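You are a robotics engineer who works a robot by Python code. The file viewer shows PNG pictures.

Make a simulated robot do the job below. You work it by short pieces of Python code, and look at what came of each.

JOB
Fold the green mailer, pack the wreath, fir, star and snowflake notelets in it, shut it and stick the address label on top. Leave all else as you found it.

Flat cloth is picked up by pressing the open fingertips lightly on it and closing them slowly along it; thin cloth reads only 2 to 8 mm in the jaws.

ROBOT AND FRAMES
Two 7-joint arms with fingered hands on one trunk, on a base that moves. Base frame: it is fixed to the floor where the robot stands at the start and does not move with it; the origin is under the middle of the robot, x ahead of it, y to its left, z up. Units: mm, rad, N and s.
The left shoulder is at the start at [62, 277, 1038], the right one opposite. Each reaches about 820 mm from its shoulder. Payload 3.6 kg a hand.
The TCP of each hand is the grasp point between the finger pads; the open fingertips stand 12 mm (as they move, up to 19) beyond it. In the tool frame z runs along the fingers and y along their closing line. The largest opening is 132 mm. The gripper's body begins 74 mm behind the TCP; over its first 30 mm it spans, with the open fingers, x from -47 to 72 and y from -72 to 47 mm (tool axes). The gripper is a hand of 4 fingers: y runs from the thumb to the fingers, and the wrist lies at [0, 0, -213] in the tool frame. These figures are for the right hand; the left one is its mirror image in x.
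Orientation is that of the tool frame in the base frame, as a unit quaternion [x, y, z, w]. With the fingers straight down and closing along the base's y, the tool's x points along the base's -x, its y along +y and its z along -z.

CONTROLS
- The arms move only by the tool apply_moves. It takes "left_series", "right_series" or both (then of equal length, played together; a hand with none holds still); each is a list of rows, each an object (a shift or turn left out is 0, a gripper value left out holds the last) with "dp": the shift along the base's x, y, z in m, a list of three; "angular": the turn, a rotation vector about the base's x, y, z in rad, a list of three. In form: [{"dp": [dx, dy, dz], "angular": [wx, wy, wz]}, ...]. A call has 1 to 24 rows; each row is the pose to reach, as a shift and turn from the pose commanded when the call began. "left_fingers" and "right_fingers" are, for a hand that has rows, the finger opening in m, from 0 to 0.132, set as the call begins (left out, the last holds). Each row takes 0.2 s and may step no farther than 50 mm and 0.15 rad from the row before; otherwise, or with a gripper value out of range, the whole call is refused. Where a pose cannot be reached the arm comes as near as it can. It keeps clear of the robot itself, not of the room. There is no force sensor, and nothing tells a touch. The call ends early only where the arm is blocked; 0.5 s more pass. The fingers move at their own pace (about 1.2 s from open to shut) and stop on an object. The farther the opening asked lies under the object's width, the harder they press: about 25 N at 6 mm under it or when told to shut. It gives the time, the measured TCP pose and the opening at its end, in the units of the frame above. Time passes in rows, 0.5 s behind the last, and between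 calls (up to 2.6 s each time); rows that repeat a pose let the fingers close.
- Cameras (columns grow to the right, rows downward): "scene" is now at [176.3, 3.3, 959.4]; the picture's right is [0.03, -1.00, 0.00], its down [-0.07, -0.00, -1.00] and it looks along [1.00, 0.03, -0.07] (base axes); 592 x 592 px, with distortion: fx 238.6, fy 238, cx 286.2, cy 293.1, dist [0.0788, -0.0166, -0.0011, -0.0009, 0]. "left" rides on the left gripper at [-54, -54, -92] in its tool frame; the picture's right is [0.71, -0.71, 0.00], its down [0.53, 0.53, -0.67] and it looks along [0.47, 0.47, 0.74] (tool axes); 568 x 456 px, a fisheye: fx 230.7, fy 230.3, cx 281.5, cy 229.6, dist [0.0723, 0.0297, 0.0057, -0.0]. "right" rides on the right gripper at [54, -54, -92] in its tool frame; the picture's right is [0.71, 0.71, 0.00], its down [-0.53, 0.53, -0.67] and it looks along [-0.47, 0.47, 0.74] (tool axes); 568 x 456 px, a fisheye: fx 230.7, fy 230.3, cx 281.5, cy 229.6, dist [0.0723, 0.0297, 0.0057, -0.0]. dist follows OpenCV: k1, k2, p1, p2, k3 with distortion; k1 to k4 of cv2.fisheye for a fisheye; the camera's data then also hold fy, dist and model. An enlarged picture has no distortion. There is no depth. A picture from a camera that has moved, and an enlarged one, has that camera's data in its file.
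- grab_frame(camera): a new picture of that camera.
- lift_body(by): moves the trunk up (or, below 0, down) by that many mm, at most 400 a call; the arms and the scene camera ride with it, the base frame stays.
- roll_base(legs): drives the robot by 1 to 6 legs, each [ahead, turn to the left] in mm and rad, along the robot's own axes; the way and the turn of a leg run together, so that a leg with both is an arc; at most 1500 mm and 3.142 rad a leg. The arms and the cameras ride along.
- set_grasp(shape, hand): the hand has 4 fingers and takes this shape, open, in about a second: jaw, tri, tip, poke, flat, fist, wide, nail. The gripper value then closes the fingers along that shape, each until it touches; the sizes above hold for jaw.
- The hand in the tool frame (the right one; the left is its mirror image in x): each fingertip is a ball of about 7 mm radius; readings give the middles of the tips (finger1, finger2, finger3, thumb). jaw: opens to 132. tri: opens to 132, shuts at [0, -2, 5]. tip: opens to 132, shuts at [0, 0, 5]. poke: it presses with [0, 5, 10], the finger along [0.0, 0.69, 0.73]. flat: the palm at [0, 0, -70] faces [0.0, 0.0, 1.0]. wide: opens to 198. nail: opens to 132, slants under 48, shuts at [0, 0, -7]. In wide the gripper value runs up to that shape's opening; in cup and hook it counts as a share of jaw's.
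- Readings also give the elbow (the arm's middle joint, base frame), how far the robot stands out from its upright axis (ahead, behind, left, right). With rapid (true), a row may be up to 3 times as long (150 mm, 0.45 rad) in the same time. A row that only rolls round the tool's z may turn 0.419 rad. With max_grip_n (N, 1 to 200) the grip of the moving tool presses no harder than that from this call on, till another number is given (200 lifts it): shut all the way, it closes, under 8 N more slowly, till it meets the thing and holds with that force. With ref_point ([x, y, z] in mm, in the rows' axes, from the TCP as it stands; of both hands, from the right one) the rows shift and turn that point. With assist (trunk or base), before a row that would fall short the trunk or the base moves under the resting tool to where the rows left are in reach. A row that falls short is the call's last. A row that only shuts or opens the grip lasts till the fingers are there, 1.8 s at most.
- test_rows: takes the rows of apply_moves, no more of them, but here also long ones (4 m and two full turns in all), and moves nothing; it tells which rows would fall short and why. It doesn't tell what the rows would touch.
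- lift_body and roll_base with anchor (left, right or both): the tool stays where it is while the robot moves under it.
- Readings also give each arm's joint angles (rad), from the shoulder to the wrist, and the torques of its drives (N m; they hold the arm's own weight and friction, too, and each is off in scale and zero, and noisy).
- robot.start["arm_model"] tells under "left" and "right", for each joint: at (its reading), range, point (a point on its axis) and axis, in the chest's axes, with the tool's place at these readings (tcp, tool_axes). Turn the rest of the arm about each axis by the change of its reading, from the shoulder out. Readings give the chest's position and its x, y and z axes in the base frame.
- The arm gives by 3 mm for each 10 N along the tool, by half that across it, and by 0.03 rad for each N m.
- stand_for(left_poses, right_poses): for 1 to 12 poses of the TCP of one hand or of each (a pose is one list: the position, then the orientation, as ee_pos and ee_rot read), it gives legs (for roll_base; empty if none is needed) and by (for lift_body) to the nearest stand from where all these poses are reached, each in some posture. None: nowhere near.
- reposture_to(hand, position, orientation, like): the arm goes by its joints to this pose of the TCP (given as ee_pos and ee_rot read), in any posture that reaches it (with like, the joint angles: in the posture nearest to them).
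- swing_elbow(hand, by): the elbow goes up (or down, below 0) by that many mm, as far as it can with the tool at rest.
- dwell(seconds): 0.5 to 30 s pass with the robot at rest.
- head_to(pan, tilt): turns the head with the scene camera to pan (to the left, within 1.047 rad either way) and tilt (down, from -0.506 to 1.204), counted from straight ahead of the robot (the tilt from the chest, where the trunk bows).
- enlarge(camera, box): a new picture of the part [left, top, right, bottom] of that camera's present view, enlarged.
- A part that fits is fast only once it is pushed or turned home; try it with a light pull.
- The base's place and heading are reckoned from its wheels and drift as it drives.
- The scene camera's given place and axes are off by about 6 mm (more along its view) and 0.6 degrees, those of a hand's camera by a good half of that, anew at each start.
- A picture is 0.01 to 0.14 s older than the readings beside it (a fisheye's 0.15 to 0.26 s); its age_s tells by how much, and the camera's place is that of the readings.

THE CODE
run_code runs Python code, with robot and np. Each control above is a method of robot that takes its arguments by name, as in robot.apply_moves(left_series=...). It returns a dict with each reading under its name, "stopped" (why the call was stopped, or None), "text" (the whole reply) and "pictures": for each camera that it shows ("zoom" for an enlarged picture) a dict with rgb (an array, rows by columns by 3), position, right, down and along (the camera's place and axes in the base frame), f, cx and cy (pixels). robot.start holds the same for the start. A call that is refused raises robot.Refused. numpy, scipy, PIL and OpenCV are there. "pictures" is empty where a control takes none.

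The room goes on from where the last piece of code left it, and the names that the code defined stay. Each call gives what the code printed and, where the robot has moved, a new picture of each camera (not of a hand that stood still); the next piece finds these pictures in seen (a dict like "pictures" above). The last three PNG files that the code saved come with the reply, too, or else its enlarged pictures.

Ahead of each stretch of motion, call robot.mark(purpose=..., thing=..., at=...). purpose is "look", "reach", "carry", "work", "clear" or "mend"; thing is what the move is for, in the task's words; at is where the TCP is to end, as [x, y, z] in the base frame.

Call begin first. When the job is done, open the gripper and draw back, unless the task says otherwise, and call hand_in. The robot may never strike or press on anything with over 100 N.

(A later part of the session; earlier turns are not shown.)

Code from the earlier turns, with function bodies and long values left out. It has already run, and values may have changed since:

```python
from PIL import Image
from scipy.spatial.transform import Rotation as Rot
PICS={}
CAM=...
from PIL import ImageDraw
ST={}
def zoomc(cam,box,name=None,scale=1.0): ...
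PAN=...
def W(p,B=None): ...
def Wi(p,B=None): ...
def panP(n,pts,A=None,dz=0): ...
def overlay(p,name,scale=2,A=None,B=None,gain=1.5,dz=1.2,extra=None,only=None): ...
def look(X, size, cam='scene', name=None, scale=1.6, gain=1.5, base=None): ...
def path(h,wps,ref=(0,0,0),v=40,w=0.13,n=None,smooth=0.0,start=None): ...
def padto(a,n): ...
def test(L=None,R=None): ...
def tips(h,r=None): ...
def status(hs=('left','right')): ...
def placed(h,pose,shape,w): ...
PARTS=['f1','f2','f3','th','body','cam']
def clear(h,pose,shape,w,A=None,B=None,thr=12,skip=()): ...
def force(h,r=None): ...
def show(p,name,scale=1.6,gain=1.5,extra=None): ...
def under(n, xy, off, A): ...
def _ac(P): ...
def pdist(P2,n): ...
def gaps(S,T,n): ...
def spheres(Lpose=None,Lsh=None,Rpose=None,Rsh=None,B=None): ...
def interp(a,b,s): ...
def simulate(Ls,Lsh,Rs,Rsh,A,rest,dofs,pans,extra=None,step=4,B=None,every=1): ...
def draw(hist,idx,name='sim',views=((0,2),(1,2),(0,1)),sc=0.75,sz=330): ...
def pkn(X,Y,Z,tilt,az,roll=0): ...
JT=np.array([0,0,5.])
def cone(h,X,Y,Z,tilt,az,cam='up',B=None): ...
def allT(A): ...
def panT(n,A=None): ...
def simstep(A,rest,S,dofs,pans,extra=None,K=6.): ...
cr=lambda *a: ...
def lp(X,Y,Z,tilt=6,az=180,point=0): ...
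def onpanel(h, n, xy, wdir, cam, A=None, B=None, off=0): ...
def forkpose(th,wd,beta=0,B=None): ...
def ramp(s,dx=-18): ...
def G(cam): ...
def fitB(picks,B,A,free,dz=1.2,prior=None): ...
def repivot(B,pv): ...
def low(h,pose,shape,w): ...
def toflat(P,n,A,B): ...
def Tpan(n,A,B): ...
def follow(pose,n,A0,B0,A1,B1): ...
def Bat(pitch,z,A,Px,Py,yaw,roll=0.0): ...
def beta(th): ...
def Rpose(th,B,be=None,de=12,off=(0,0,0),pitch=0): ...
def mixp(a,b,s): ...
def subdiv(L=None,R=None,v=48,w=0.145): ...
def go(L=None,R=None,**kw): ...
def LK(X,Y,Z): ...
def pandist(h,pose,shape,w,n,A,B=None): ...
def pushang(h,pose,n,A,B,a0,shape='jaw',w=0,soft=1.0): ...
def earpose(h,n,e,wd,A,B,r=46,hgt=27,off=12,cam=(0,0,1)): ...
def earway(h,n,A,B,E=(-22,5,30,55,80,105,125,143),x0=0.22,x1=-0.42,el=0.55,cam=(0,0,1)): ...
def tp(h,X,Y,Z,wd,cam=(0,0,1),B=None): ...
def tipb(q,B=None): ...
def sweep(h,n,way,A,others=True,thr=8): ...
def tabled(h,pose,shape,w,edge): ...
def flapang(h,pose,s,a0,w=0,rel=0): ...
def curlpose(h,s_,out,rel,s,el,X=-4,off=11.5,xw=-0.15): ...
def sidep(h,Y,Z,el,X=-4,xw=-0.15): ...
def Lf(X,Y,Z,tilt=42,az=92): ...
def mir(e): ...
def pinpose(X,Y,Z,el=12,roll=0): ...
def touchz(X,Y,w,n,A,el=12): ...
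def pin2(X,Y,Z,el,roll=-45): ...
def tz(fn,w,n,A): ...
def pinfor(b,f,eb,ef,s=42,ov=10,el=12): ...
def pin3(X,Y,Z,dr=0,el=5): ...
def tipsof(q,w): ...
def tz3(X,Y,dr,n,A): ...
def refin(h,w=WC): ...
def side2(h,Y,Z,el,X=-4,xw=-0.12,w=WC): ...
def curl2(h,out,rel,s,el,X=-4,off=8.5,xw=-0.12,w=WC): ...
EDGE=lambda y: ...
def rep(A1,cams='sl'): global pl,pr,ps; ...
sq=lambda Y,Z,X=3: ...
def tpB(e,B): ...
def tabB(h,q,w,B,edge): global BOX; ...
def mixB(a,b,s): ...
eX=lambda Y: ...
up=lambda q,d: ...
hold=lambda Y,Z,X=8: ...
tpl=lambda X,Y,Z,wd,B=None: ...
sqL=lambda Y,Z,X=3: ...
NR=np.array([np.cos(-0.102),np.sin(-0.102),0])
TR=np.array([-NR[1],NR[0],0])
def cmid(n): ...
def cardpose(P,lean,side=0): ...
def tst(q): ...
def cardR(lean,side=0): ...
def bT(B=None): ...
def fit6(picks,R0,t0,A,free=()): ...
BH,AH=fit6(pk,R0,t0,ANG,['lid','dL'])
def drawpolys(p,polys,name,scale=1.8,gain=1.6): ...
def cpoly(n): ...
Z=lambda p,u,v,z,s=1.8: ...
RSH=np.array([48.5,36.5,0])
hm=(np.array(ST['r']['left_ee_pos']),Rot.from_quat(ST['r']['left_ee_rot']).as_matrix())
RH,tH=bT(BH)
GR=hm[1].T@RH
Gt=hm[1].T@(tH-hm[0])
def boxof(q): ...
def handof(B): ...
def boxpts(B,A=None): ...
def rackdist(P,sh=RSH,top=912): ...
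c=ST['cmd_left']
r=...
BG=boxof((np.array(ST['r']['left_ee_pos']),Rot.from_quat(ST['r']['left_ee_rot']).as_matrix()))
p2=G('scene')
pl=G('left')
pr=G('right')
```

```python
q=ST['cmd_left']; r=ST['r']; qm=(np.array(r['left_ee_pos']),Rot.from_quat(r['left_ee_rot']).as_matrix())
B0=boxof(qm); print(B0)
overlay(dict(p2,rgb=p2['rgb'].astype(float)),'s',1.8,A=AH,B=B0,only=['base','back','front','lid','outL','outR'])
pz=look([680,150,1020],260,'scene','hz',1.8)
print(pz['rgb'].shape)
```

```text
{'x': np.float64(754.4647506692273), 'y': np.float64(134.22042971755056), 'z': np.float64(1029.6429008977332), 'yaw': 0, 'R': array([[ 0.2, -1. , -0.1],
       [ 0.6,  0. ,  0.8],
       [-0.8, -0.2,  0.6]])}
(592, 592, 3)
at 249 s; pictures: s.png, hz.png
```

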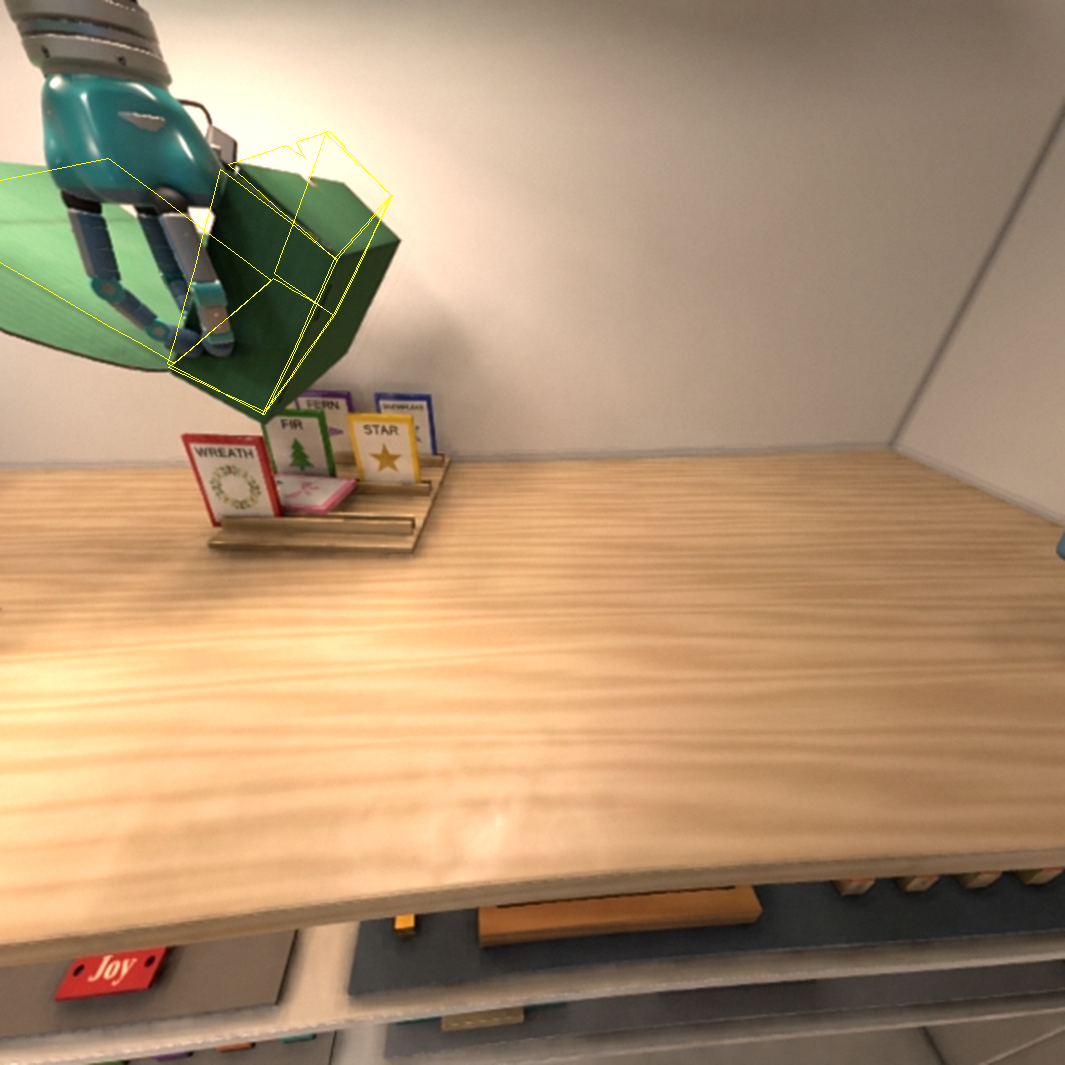

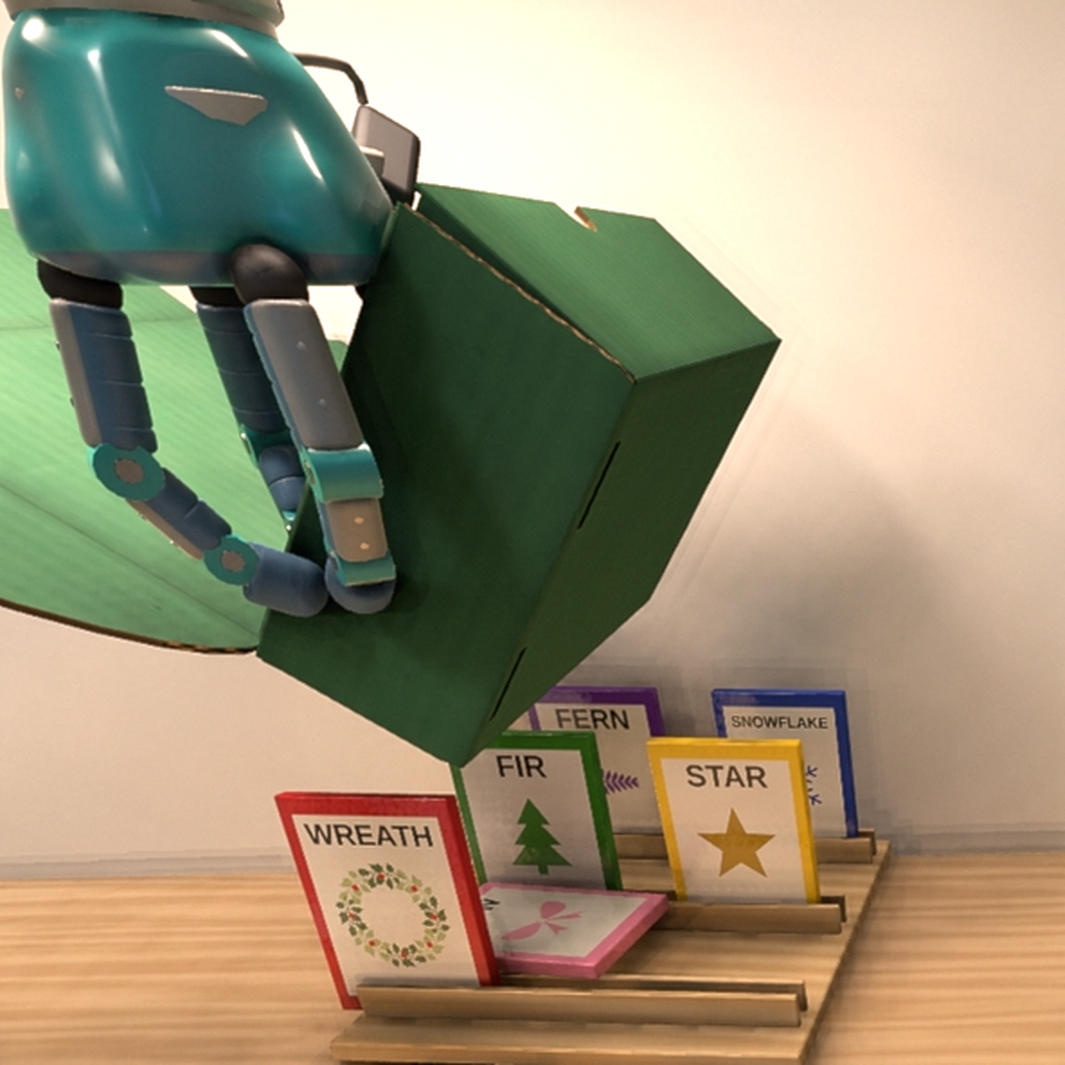

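```python
picks=[(pz,655,218,1.8,'front',(-135.7,-110.5),-1),(pz,780,340,1.8,'base',(-73,-114),-1),(pz,635,381,1.8,'base',(-73,114),-1),(pz,459,766,1.8,'base',(73,114),-1),
(pz,258,655,1.8,'outL',(72.5,179),-1),(pz,398,203,1.8,'outL',(-72,179),-1),(pz,595,230,1.8,'front',(-125,0),-1),(pz,648,600,1.8,'base',(73,-114),-1),(pz,418,185,1.8,'front',(-135.7,110.5),-1),
(pl,519,267,1.6,'base',(52,105.5),1),(pl,570,292,1.6,'base',(23,105.5),1),(pl,682,354,1.6,'base',(-23,105.5),1),(pl,765,403,1.6,'base',(-52,105.5),1)]
B1,A1=fit6(picks,B0['R'],np.array([B0['x'],B0['y'],B0['z']]),AH,('front',))
np.set_printoptions(precision=3,suppress=True)
print(B1)
GR0,Gt0=GR,Gt
GR=qm[1].T@B1['R']; Gt=qm[1].T@(bT(B1)[1]-qm[0])
print(GR,Gt,'slip',np.degrees(Rot.from_matrix(GR0.T@GR).as_rotvec()))
print(Wi(tips('left'),B1))
overlay(dict(p2,rgb=p2['rgb'].astype(float)),'s',1.8,A=AH,B=B1,only=['base','back','front','lid','outL','outR','dL','dR','tuck'])
overlay(dict(pl,rgb=pl['rgb'].astype(float)),'l',1.6,A=AH,B=B1,only=['base','back','front','lid','inL','outR','dL','dR','tuck'])
P=boxpts(B1); print(P.min(0),P.max(0),rackdist(P))
```

```text
[ 756.2  132.5 1010.4   -0.     0.2   -0.    84.8] [0.4 1.6 1.6 1.7 1.2 0.7 0.4 0.6 0.7 1.2 0.3 0.6 0.2]
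{'x': np.float64(756.1590727103921), 'y': np.float64(132.47891349290947), 'z': np.float64(1010.3472649701254), 'yaw': 0, 'R': array([[ 0.059, -0.998, -0.024],
       [ 0.592,  0.016,  0.806],
       [-0.804, -0.062,  0.592]])}
[[-0.393  0.761 -0.515]
 [ 0.448  0.648  0.615]
 [ 0.803  0.011 -0.596]] [ -45.483 -116.081    5.096] slip [5.884 2.424 7.453]
[[ 36.008 100.168  58.004]
 [ 36.204 117.7    57.751]
 [ 26.072 118.468  45.472]
 [ 24.326 100.506  41.619]]
[598.474  88.079 945.103] [ 914.803  384.696 1117.145] 34.805486192273484
at 249 s; pictures: s.png, l.png
```

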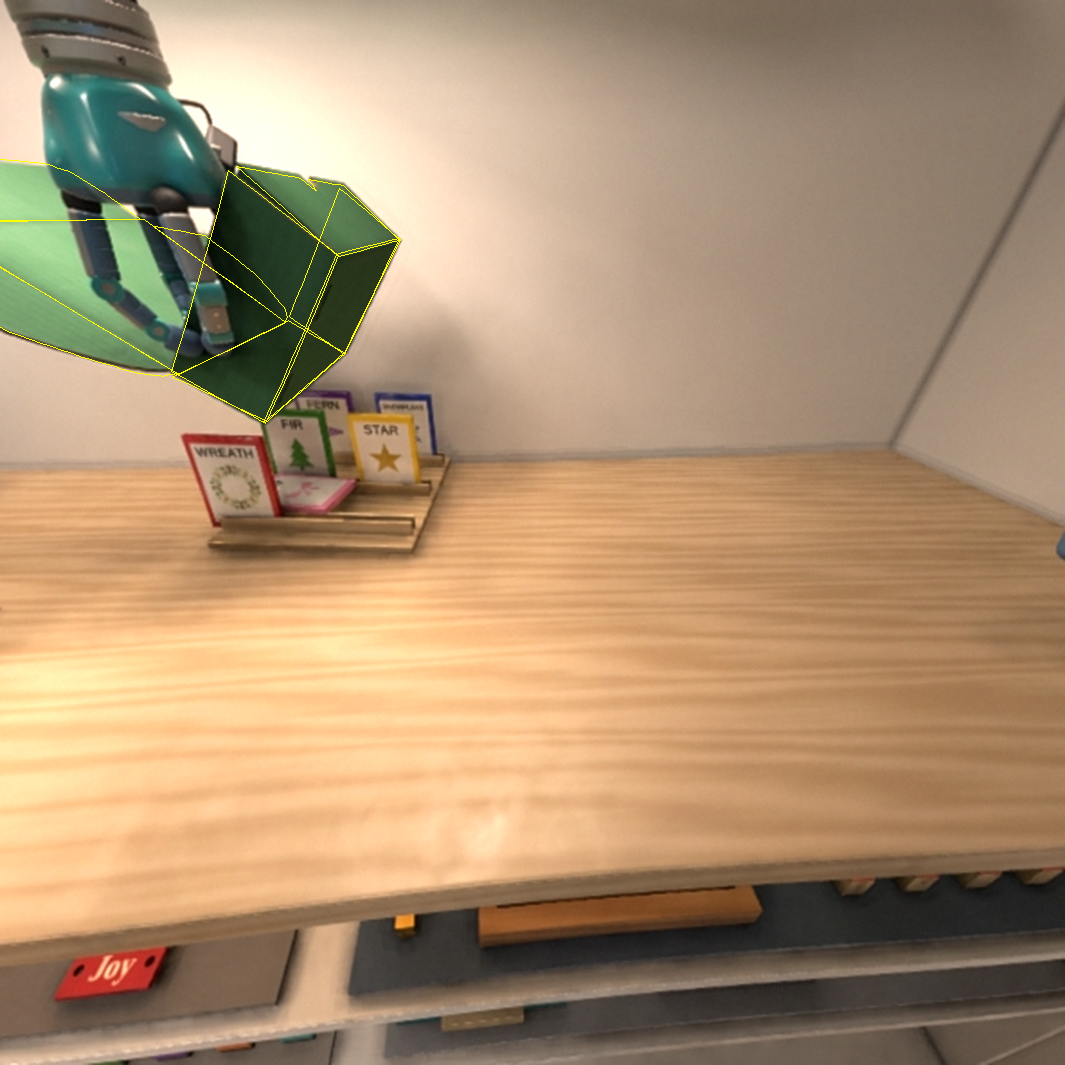

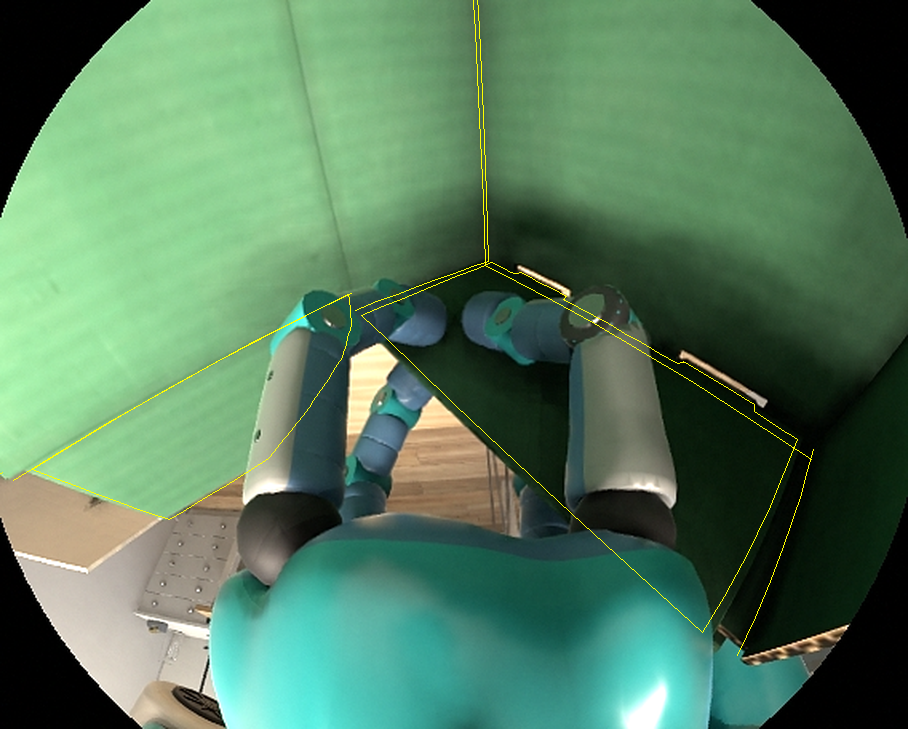

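```python
print(PARTS, JT)
Bt=dict(x=495,y=-175,z=801+45,yaw=0)
qt=handof(Bt); q0=ST['cmd_left'][:2]
print(qt, 'wrist',qt[0]-213*qt[1][:,2], np.degrees(np.linalg.norm(Rot.from_matrix(qt[1]@q0[1].T).as_rotvec())))
print(tst(qt))
qR=ST['cmd_right'][:2]
SR=placed('right',qR,'jaw',84)
for s in np.linspace(0,1,11):
    q=mixp(q0,qt,s); P=boxpts(boxof(q)); dr=(np.linalg.norm(P[:,None]-SR[None,:,:3],axis=2)-SR[None,:,3]).min()
    print(round(s,1),q[0].round(),P.min(0).round(),P.max(0).round(),round(rackdist(P)),round(dr))
```

```text
['f1', 'f2', 'f3', 'th', 'body', 'cam'] [0. 0. 5.]
(array([525.06 , -65.167, 897.015]), array([[-0.393,  0.448,  0.803],
       [ 0.761,  0.648,  0.011],
       [-0.515,  0.615, -0.596]])) wrist [ 354.108  -67.505 1024.054] 99.27438833678323
every row is in reach
0.0 [ 646.  193. 1009.] [598.  87. 944.] [ 914.  385. 1116.] 34 427
0.1 [634. 167. 997.] [599.  27. 932.] [ 909.  345. 1131.] 25 386
0.2 [622. 142. 986.] [579. -30. 921.] [ 897.  302. 1143.] 16 350
0.3 [610. 116. 975.] [551. -82. 910.] [ 878.  258. 1154.] 8 315
0.4 [598.  90. 964.] [ 525. -130.  899.] [ 850.  211. 1160.] 19 271
0.5 [586.  64. 953.] [ 501. -172.  889.] [ 815.  177. 1163.] 43 219
0.6 [573.  38. 942.] [ 480. -208.  880.] [ 774.  142. 1162.] 52 163
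0.7 [561.  12. 930.] [ 461. -237.  871.] [ 727.  104. 1155.] 70 107
0.8 [549. -13. 919.] [ 445. -261.  862.] [ 675.   65. 1145.] 90 57
0.9 [537. -39. 908.] [ 431. -292.  854.] [ 620.   24. 1129.] 114 11
1.0 [525. -65. 897.] [ 417. -333.  846.] [ 573.  -17. 1108.] 143 27
at 249 s; pictures: scene
```

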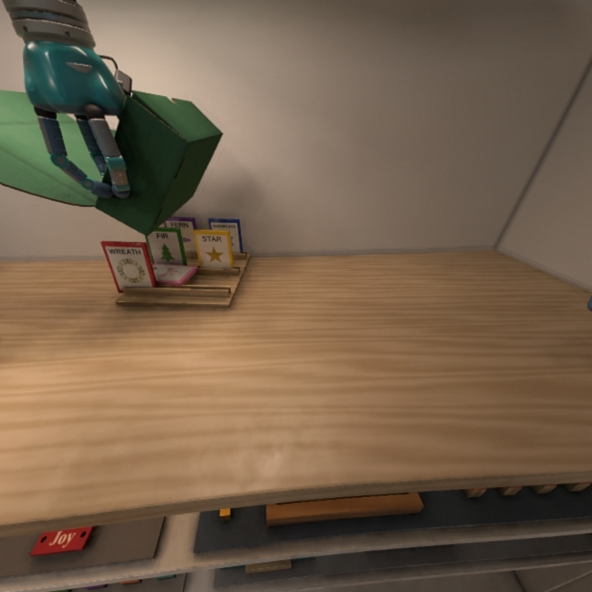

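```python
a=mixp(q0,qt,0.45); a=(np.r_[a[0][:2]+[-15,0],1008],a[1]); b=mixp(q0,qt,0.8); b=(np.r_[b[0][:2],960],b[1])
PL=path('left',[a,b,qt],v=26,w=0.10,smooth=1.2)
qR2=(np.array([470,-400,950.]),qR[1]); print('R wrist',qR2[0]-213*qR2[1][:,2], qR[1][:,2])
PR=padto(path('right',[qR2],n=8,smooth=0.8),len(PL))
for q,qq in zip(PL,PR):
    P=boxpts(boxof(q)); SR=placed('right',qq,'jaw',84); dr=(np.linalg.norm(P[:,None]-SR[None,:,:3],axis=2)-SR[None,:,3]).min()
    print(q[0].round(),P.min(0).round(),P.max(0).round(),round(rackdist(P)),round(dr))
test(PL,PR)
Bl=dict(Bt,z=801)
for w in (30,45,60,70): print(w,clear('left',handof(Bl),'jaw',w,AH,Bl))
```

```text
R wrist [ 447.419 -499.958 1136.728] [ 0.106  0.469 -0.877]
[ 637.  179. 1009.] [597.  53. 943.] [ 910.  363. 1130.] 35 411
[ 629.  165. 1008.] [596.  21. 943.] [ 905.  340. 1144.] 36 397
[ 620.  150. 1008.] [583. -11. 943.] [ 897.  316. 1158.] 37 384
[ 612.  136. 1008.] [565. -42. 943.] [ 886.  292. 1170.] 39 373
[ 603.  121. 1008.] [548. -71. 943.] [ 873.  268. 1182.] 41 357
[ 595.  107. 1008.] [531. -99. 943.] [ 858.  243. 1193.] 44 336
[ 587.   93. 1007.] [ 516. -125.  942.] [ 841.  217. 1202.] 48 309
[ 579.   78. 1005.] [ 501. -149.  940.] [ 823.  196. 1208.] 56 278
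[ 573.   64. 1000.] [ 489. -172.  936.] [ 803.  177. 1210.] 66 243
[568.  50. 993.] [ 479. -193.  931.] [ 783.  158. 1210.] 73 210
[564.  35. 986.] [ 470. -211.  924.] [ 761.  137. 1207.] 79 178
[560.  21. 978.] [ 461. -228.  918.] [ 737.  117. 1202.] 85 150
[555.   7. 970.] [ 454. -243.  911.] [ 712.   95. 1195.] 94 124
[550.  -8. 960.] [ 447. -256.  902.] [ 685.   73. 1186.] 104 106
[545. -22. 947.] [ 440. -267.  891.] [ 656.   51. 1171.] 111 98
[538. -36. 932.] [ 433. -287.  877.] [ 626.   29. 1153.] 120 94
[532. -51. 914.] [ 425. -311.  862.] [ 597.    6. 1132.] 130 81
[525. -65. 897.] [ 417. -333.  846.] [ 573.  -17. 1108.] 143 63
18 rows: every row is in reach
30 {'efL:body': 9.8, 'ebL:f1': 8.9, 'ebL:f2': 5.2, 'ebL:f3': 7.6, 'ebL:th': 6.4, 'outL:f1': 11.4, 'outL:f2': 2.7, 'outL:f3': 5.1, 'outL:th': 8.9, 'outL:body': 5.9, 'spL:f1': 6.9, 'spL:f2': 3.5, 'spL:body': 5.7, 'inL:f1': 5.4, 'inL:f2': 8.7, 'inL:f3': 11.1, 'inL:th': 2.9, 'inL:body': 5.8}
45 {'efL:body': 9.8, 'ebL:f2': 10.3, 'ebL:th': 11.2, 'outL:f2': 7.5, 'outL:f3': 10.8, 'outL:body': 5.9, 'spL:f1': 11.3, 'spL:f2': 7.5, 'spL:body': 5.7, 'inL:f1': 11.1, 'inL:th': 7.7, 'inL:body': 5.8}
60 {'efL:body': 9.8, 'outL:body': 5.9, 'spL:body': 5.7, 'inL:body': 5.8}
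70 {'efL:body': 9.8, 'outL:body': 5.9, 'spL:body': 5.7, 'inL:body': 5.8}
at 249 s; pictures: scene
```

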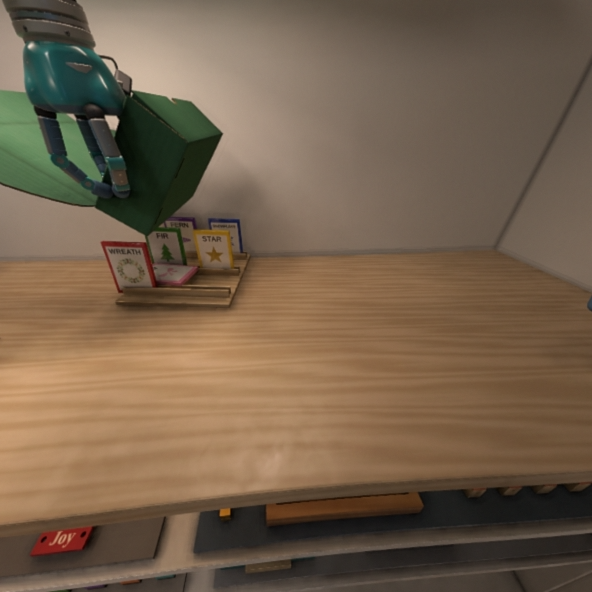

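```python
robot.mark(purpose='mend',thing='green mailer',at=qt[0].round().tolist())
r=go(PL,PR)
p2=G('scene'); pl=G('left')
B=boxof((np.array(r['left_ee_pos']),Rot.from_quat(r['left_ee_rot']).as_matrix()))
overlay(dict(p2,rgb=p2['rgb'].astype(float)),'s',1.8,A=AH,B=B,only=['base','back','front','lid','outL','outR','dL','dR','tuck'])
overlay(dict(pl,rgb=pl['rgb'].astype(float)),'l',1.6,A=AH,B=B,only=['base','back','front','lid','inL','outR','dL','dR','tuck'])
```

```text
18 rows: every row is in reach
left pos [526.2, -65.8, 897.7] err [ 1.14  -0.633  0.685] rot err [-0.001, 0.005, -0.001] w 29.9 elbow [442.8, 172.1, 1167.4] 
   q [1.599, 0.031, -1.782, 1.714, -2.522, 1.616, -0.206] tau [12.41, 2.83, 3.32, -0.69, -0.56, 0.17, 0.06] 
   tips tool [[-13.3, 0.7, 0.5], [0.4, 12.2, 1.4], [11.0, 0.4, 0.2], [-0.6, -13.2, 0.5]] 
   tips box [[37.2, 89.5, 103.7], [37.7, 107.4, 103.1], [27.2, 107.8, 91.2], [25.9, 90.2, 88.6]]
right pos [469.5, -400.2, 948.0] err [-0.5 -0.2 -2. ] rot err [-0.001, 0.001, 0.003] w 83.8 elbow [185.1, -592.7, 1214.4] 
   q [0.304, 1.684, -0.518, 1.963, 2.053, -1.026, 1.031] tau [7.62, 12.74, 7.08, -1.48, 0.4, 0.2, -0.13] 
   tips tool [[49.1, -0.3, 5.9], [0.6, 49.4, 4.8], [-49.3, -0.1, 4.9], [0.4, -48.0, 5.4]] 
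   tips box [[8.5, -202.5, 161.8], [11.1, -264.3, 130.3], [-58.8, -262.7, 122.8], [-59.3, -201.6, 154.8]]
t 253.4 chest [109.4, -1.1, 1182.2] stopped None
at 253 s; pictures: scene, right, left, s.png, l.png
```

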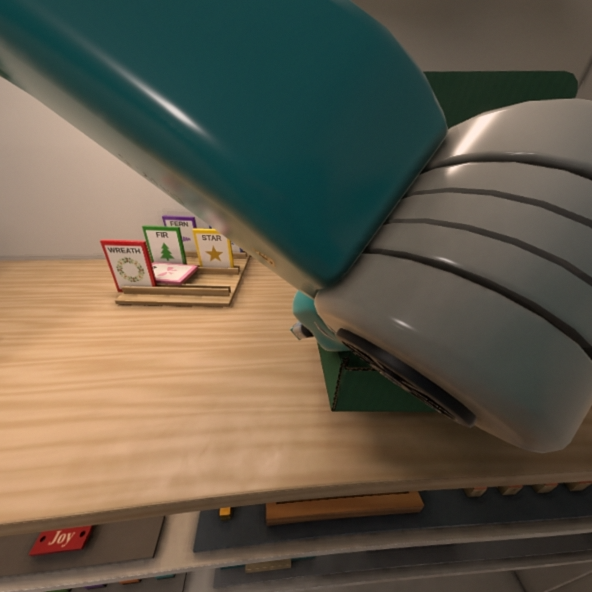

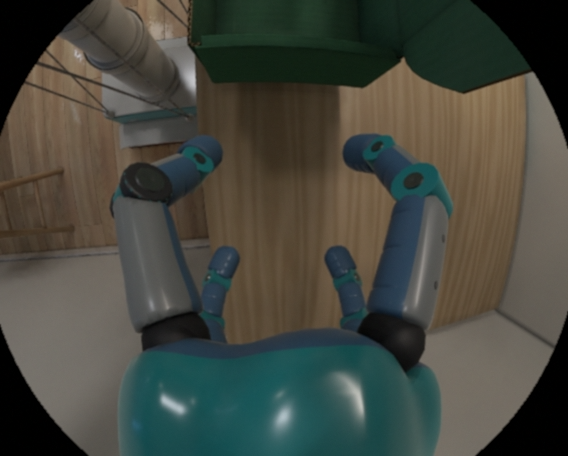

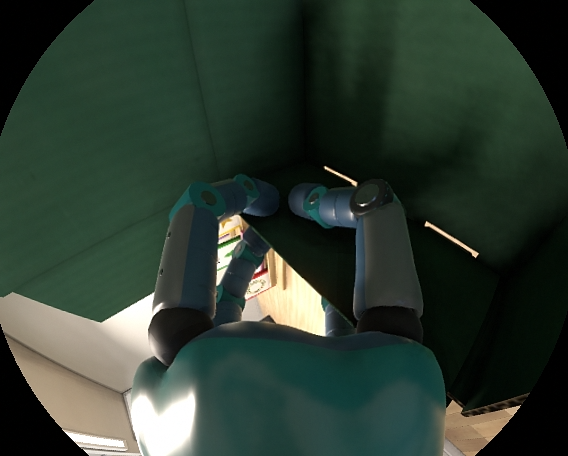

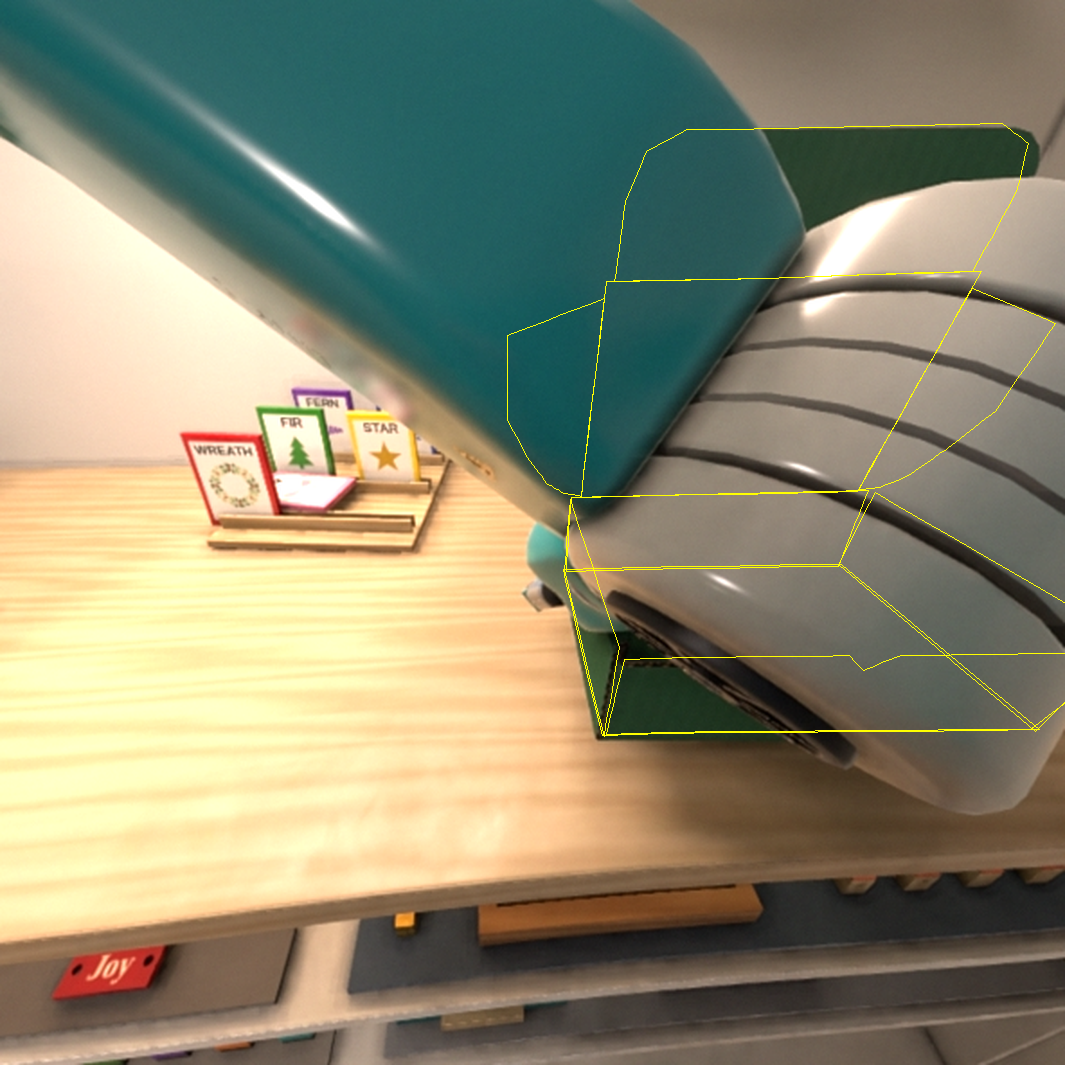

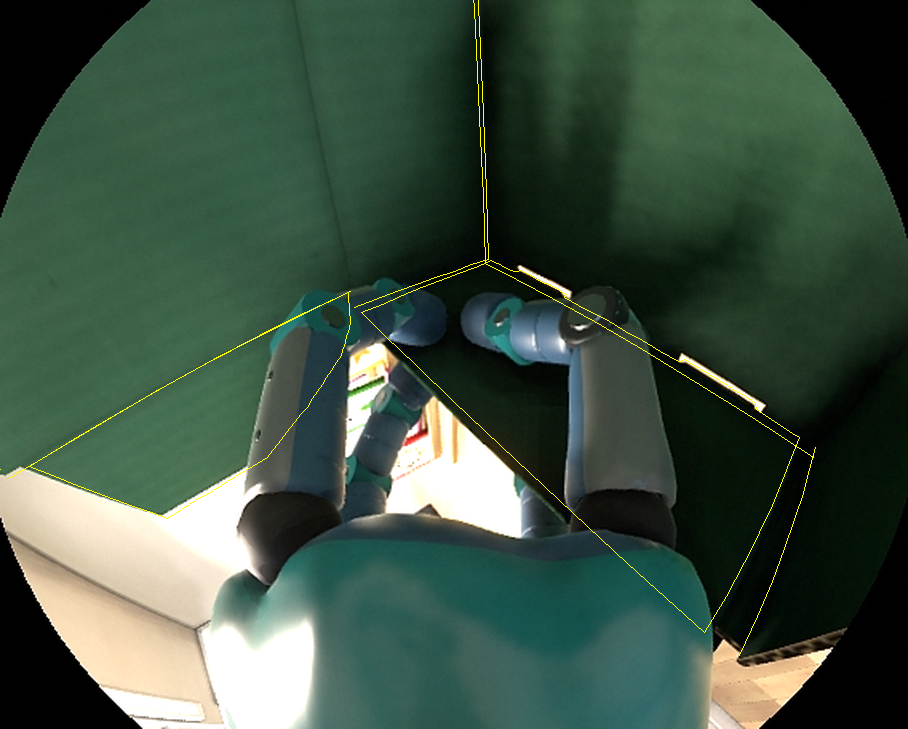

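```python
Bl=dict(Bt,z=801.0); ql=handof(Bl)
robot.mark(purpose='mend',thing='green mailer',at=ql[0].round().tolist())
q1=handof(dict(Bl,z=809))
r=go(path('left',[q1,ql+(4,)],v=14),quiet=True); print(force('left').round(1),r['left_ee_pos'])
robot.mark(purpose='clear',thing='green mailer',at=ql[0].round().tolist())
r=go([ql],lf=62)
p2=G('scene'); pl=G('left'); pr=G('right')
overlay(dict(p2,rgb=p2['rgb'].astype(float)),'s',1.8,A=AH,B=Bl,only=['base','back','front','lid','outL','outR','dL','dR','tuck'])
overlay(dict(pl,rgb=pl['rgb'].astype(float)),'l',1.6,A=AH,B=Bl,gain=2,only=['base','back','front','lid','inL','outR','dL','dR','tuck'])
overlay(dict(pr,rgb=pr['rgb'].astype(float)),'r',1.6,A=AH,B=Bl,gain=2,only=['base','back','front','lid','inL','outR','dL','dR','tuck'])
```

```text
5 rows: every row is in reach
[-2.8 -0.1 -0.1] [525.2, -65.6, 853.1]
1 rows: every row is in reach
left pos [525.1, -65.6, 853.5] err [ 0.04  -0.433  1.485] rot err [-0.007, 0.008, -0.001] w 68.6 elbow [437.9, 157.4, 1146.0] 
   q [1.56, -0.035, -1.897, 1.62, -2.548, 1.538, -0.131] tau [11.89, 2.83, 2.57, -0.45, -0.36, 0.24, 0.01] 
   tips tool [[-37.8, -0.6, 6.4], [-0.1, 38.5, 4.7], [38.6, 0.1, 5.7], [-0.2, -44.0, 4.9]] 
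   tips box [[49.9, 70.4, 67.9], [51.4, 124.5, 73.1], [19.4, 128.8, 29.1], [14.1, 70.6, 22.9]]
t 256.1 chest [109.2, -0.2, 1182.5] stopped None
at 256 s; pictures: scene, left, s.png, l.png, r.png
```

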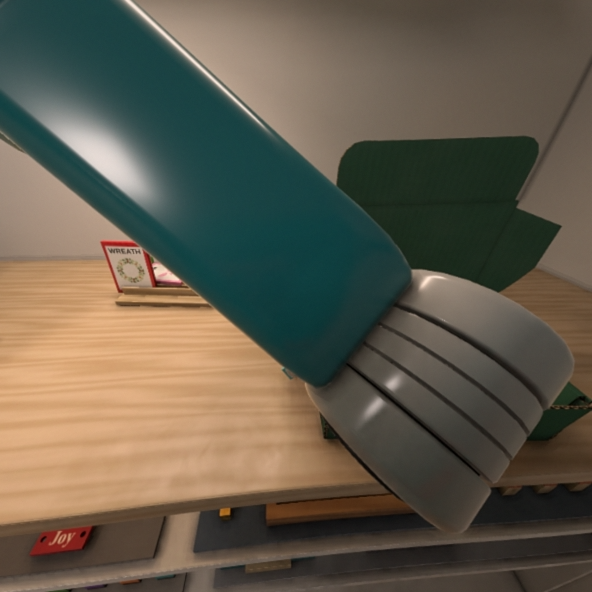

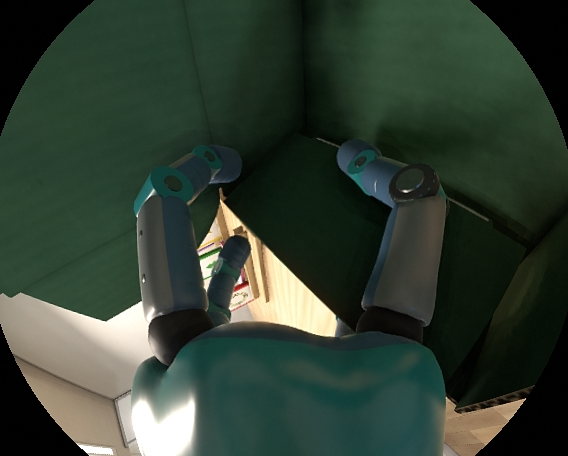

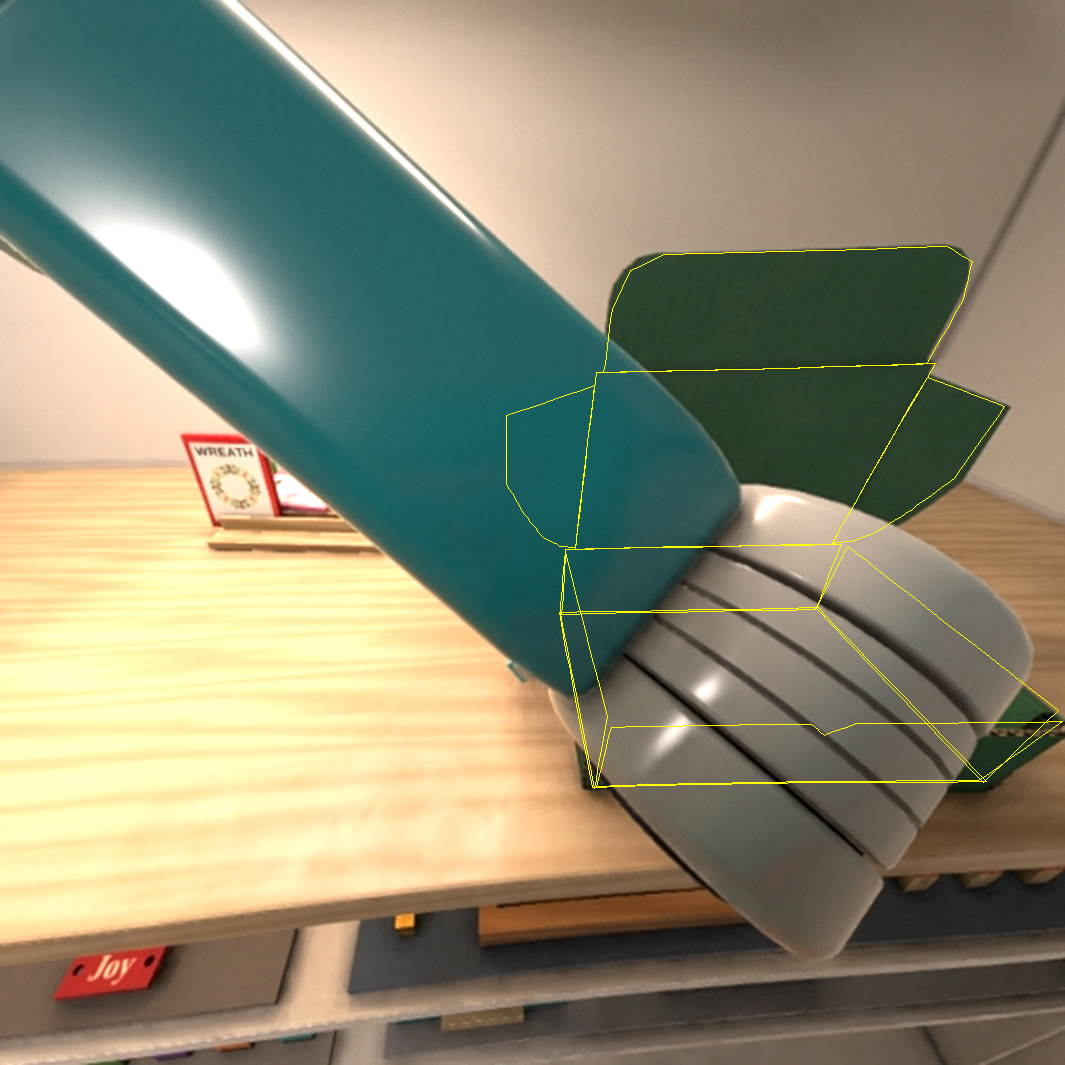

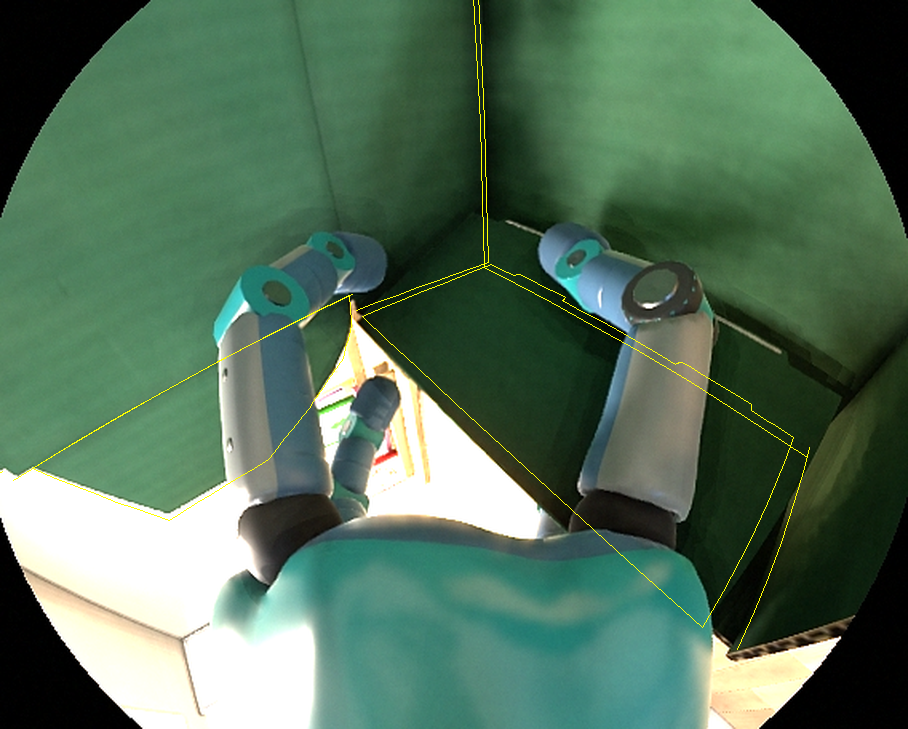

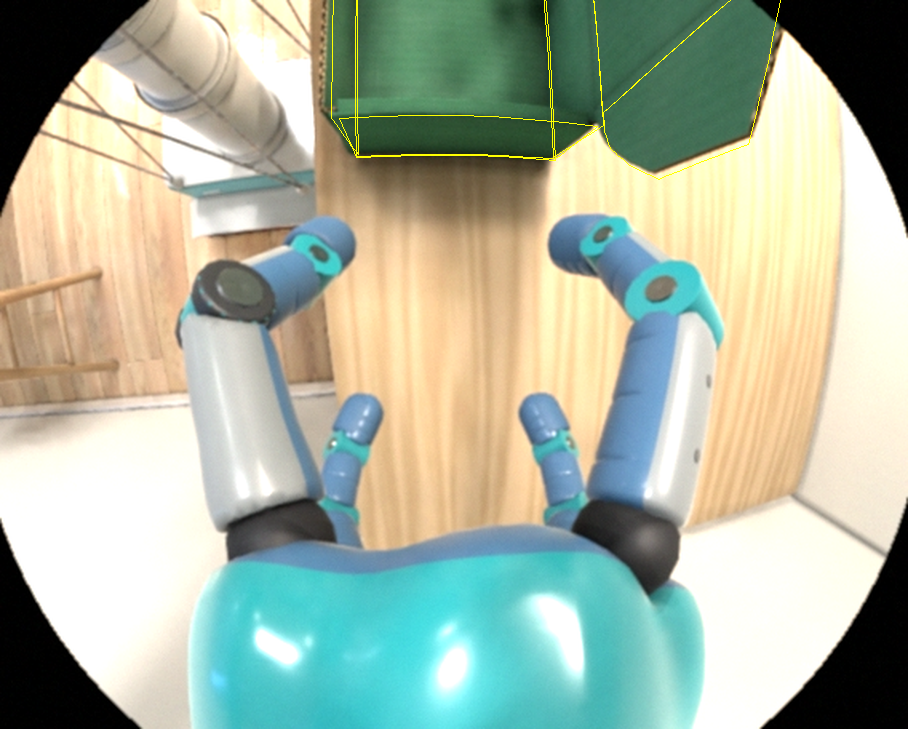

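```python
pa=zoomc('left',[270,100,400,230],'la',1.6); show(pa,'a',1.6,gain=3.5)
pb=zoomc('left',[410,150,560,300],'lb',1.6); show(pb,'b',1.6,gain=3.5)
pc=zoomc('right',[180,0,420,130],'rc',1.6); show(pc,'c',1.6,gain=2.5)
```

```text
at 256 s; pictures: a.png, b.png, c.png
```

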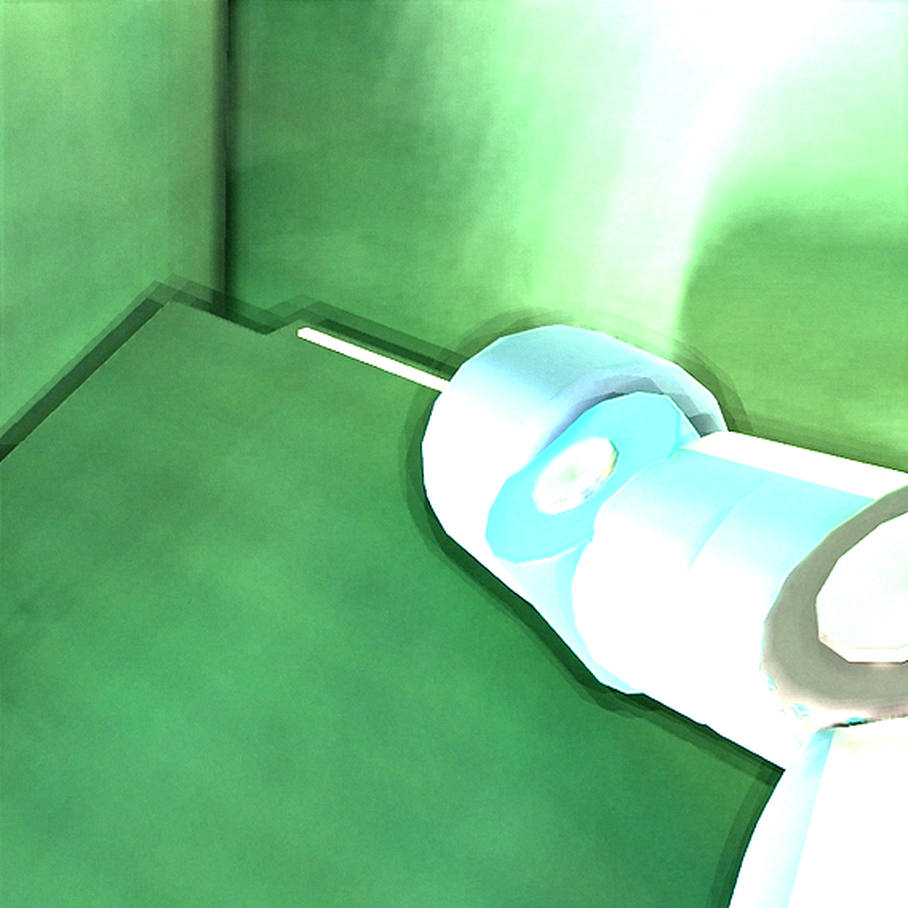

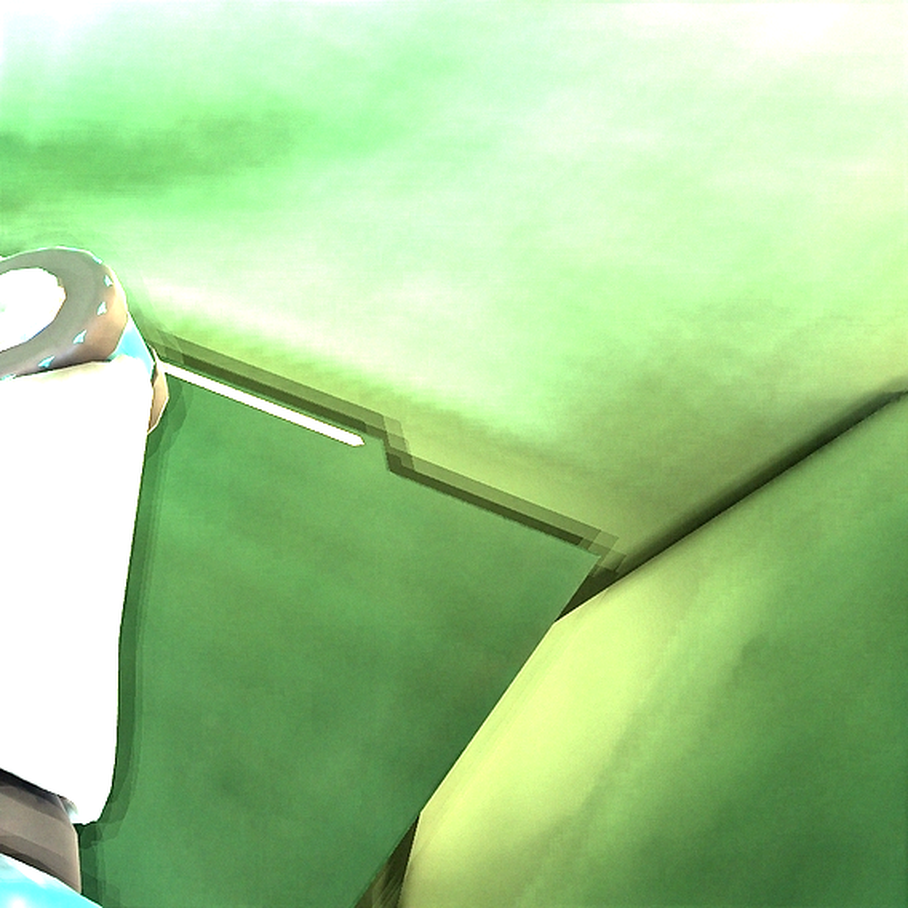

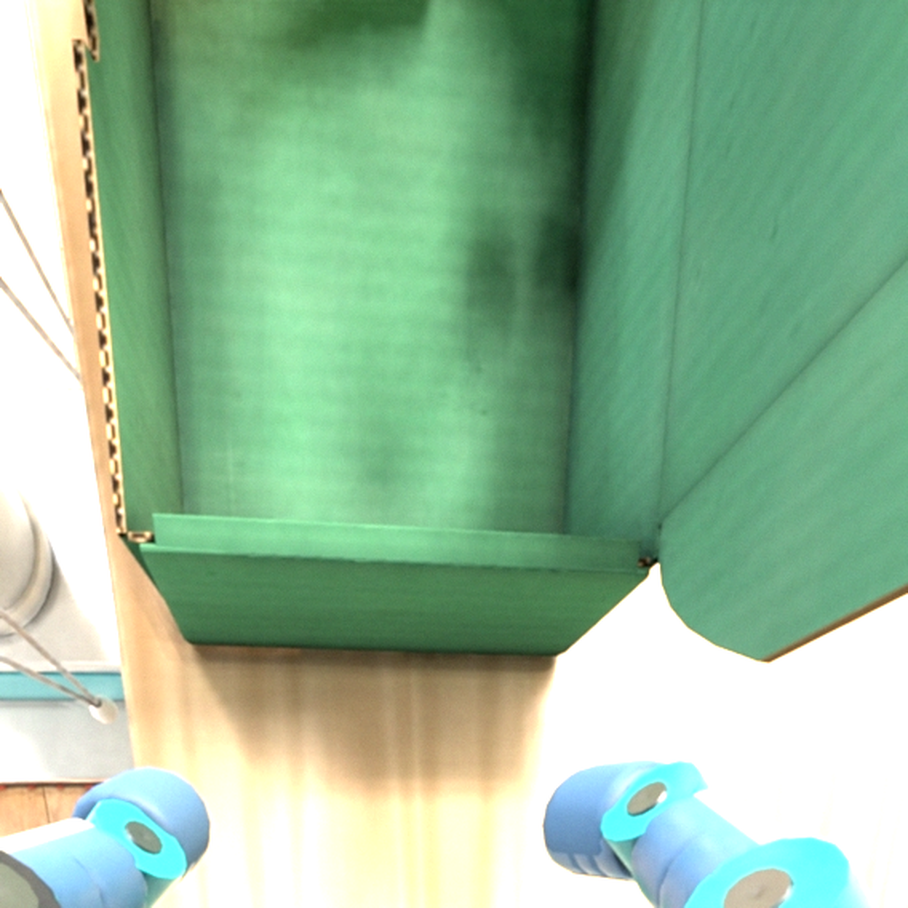

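```python
print(list(PICS)[-25:])
picks=[(pa,172,303,1.6,'inL',(65,247.7),-1.2),(pa,267,335,1.6,'inL',(51,247.7),-1.2),(pb,388,468,1.6,'inL',(-51,247.7),-1.2),(pb,600,556,1.6,'inL',(-65,247.7),-1.2),
 (pl,352,312,1.6,'inL',(68,185),-1.2),(pl,172,514,1.6,'dL',(249.5,158),1),(pl,30,468,1.6,'dL',(268,102.8),1),(pl,735,655,1.6,'front',(-135.7,110.5),0),
 (pc,190,643,1.6,'base',(-73,-114),-1),(pc,556,656,1.6,'base',(73,-114),-1),(pc,139,545,1.6,'outR',(-72,-179),-1),(pc,648,570,1.6,'outR',(72.5,-179),-1),(pc,98,58,1.6,'front',(-125,0),0),
 (p2,585,789,1.8,'base',(-73,114),-1),(p2,988,792,1.8,'base',(-73,-114),-1),(p2,1010,407,1.8,'dR',(249.5,-158),0)]
B2,A2=fit6(picks,np.eye(3),np.array([495,-175,801.]),AH,('front','outL','inL','lid','dR','outR'))
print(B2)
print(panP('inL',[(0,185),(0,215),(0,230),(0,247.7)],A2,-1.2)); print(Wi(tips('left'),B2))
```

```text
['l4', 'lab4', 'labr4', 'sk', 'sk2', 's5', 'r5', 'l5', 'pk', 'pk2', 'pk3', 'lh', 'lh2', 'n1', 'n2', 't1', 't2', 't3', 't4', 'r1', 'l1', 'hz', 'la', 'lb', 'rc']
[ 493.46 -172.68  801.94    0.     -0.     -0.02   84.67   89.69   66.76    7.64    6.37   90.92] [1.2 0.9 1.4 1.9 2.5 2.6 0.7 1.3 1.4 1.  1.1 0.5 1.5 0.5 0.2 0.5]
{'x': np.float64(493.4576400128247), 'y': np.float64(-172.68199172475548), 'z': np.float64(801.9371916758262), 'yaw': 0, 'R': array([[ 1.   ,  0.02 , -0.003],
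       [-0.02 ,  1.   , -0.001],
       [ 0.003,  0.001,  1.   ]])}
[[  0.    106.259  66.511]
 [  0.     94.27   39.011]
 [  0.     88.276  25.261]
 [  0.     81.202   9.036]]
[[ 50.094  79.154  66.701]
 [ 50.452 133.246  71.889]
 [ 18.24  136.849  28.041]
 [ 14.136  78.57   21.91 ]]
at 256 s; pictures: none, as the robot has not moved
```

```python
ims=[]
for n in ['n1','n2','t1','t2','t3','t4','r1','l1']:
    a=PICS[n]['rgb'].astype(float); g=110/max(a.mean(),1); im=Image.fromarray(np.clip(a*g,0,255).astype(np.uint8)).resize((500,500),Image.LANCZOS); ImageDraw.Draw(im).text((5,5),n+' '+CAM.get(n,''),fill=(255,255,0)); ims.append(np.array(im))
Image.fromarray(np.vstack([np.hstack(ims[:2]),np.hstack(ims[2:4])])).save('a.png')
Image.fromarray(np.vstack([np.hstack(ims[4:6]),np.hstack(ims[6:8])])).save('b.png')
```

```text
at 256 s; pictures: a.png, b.png
```

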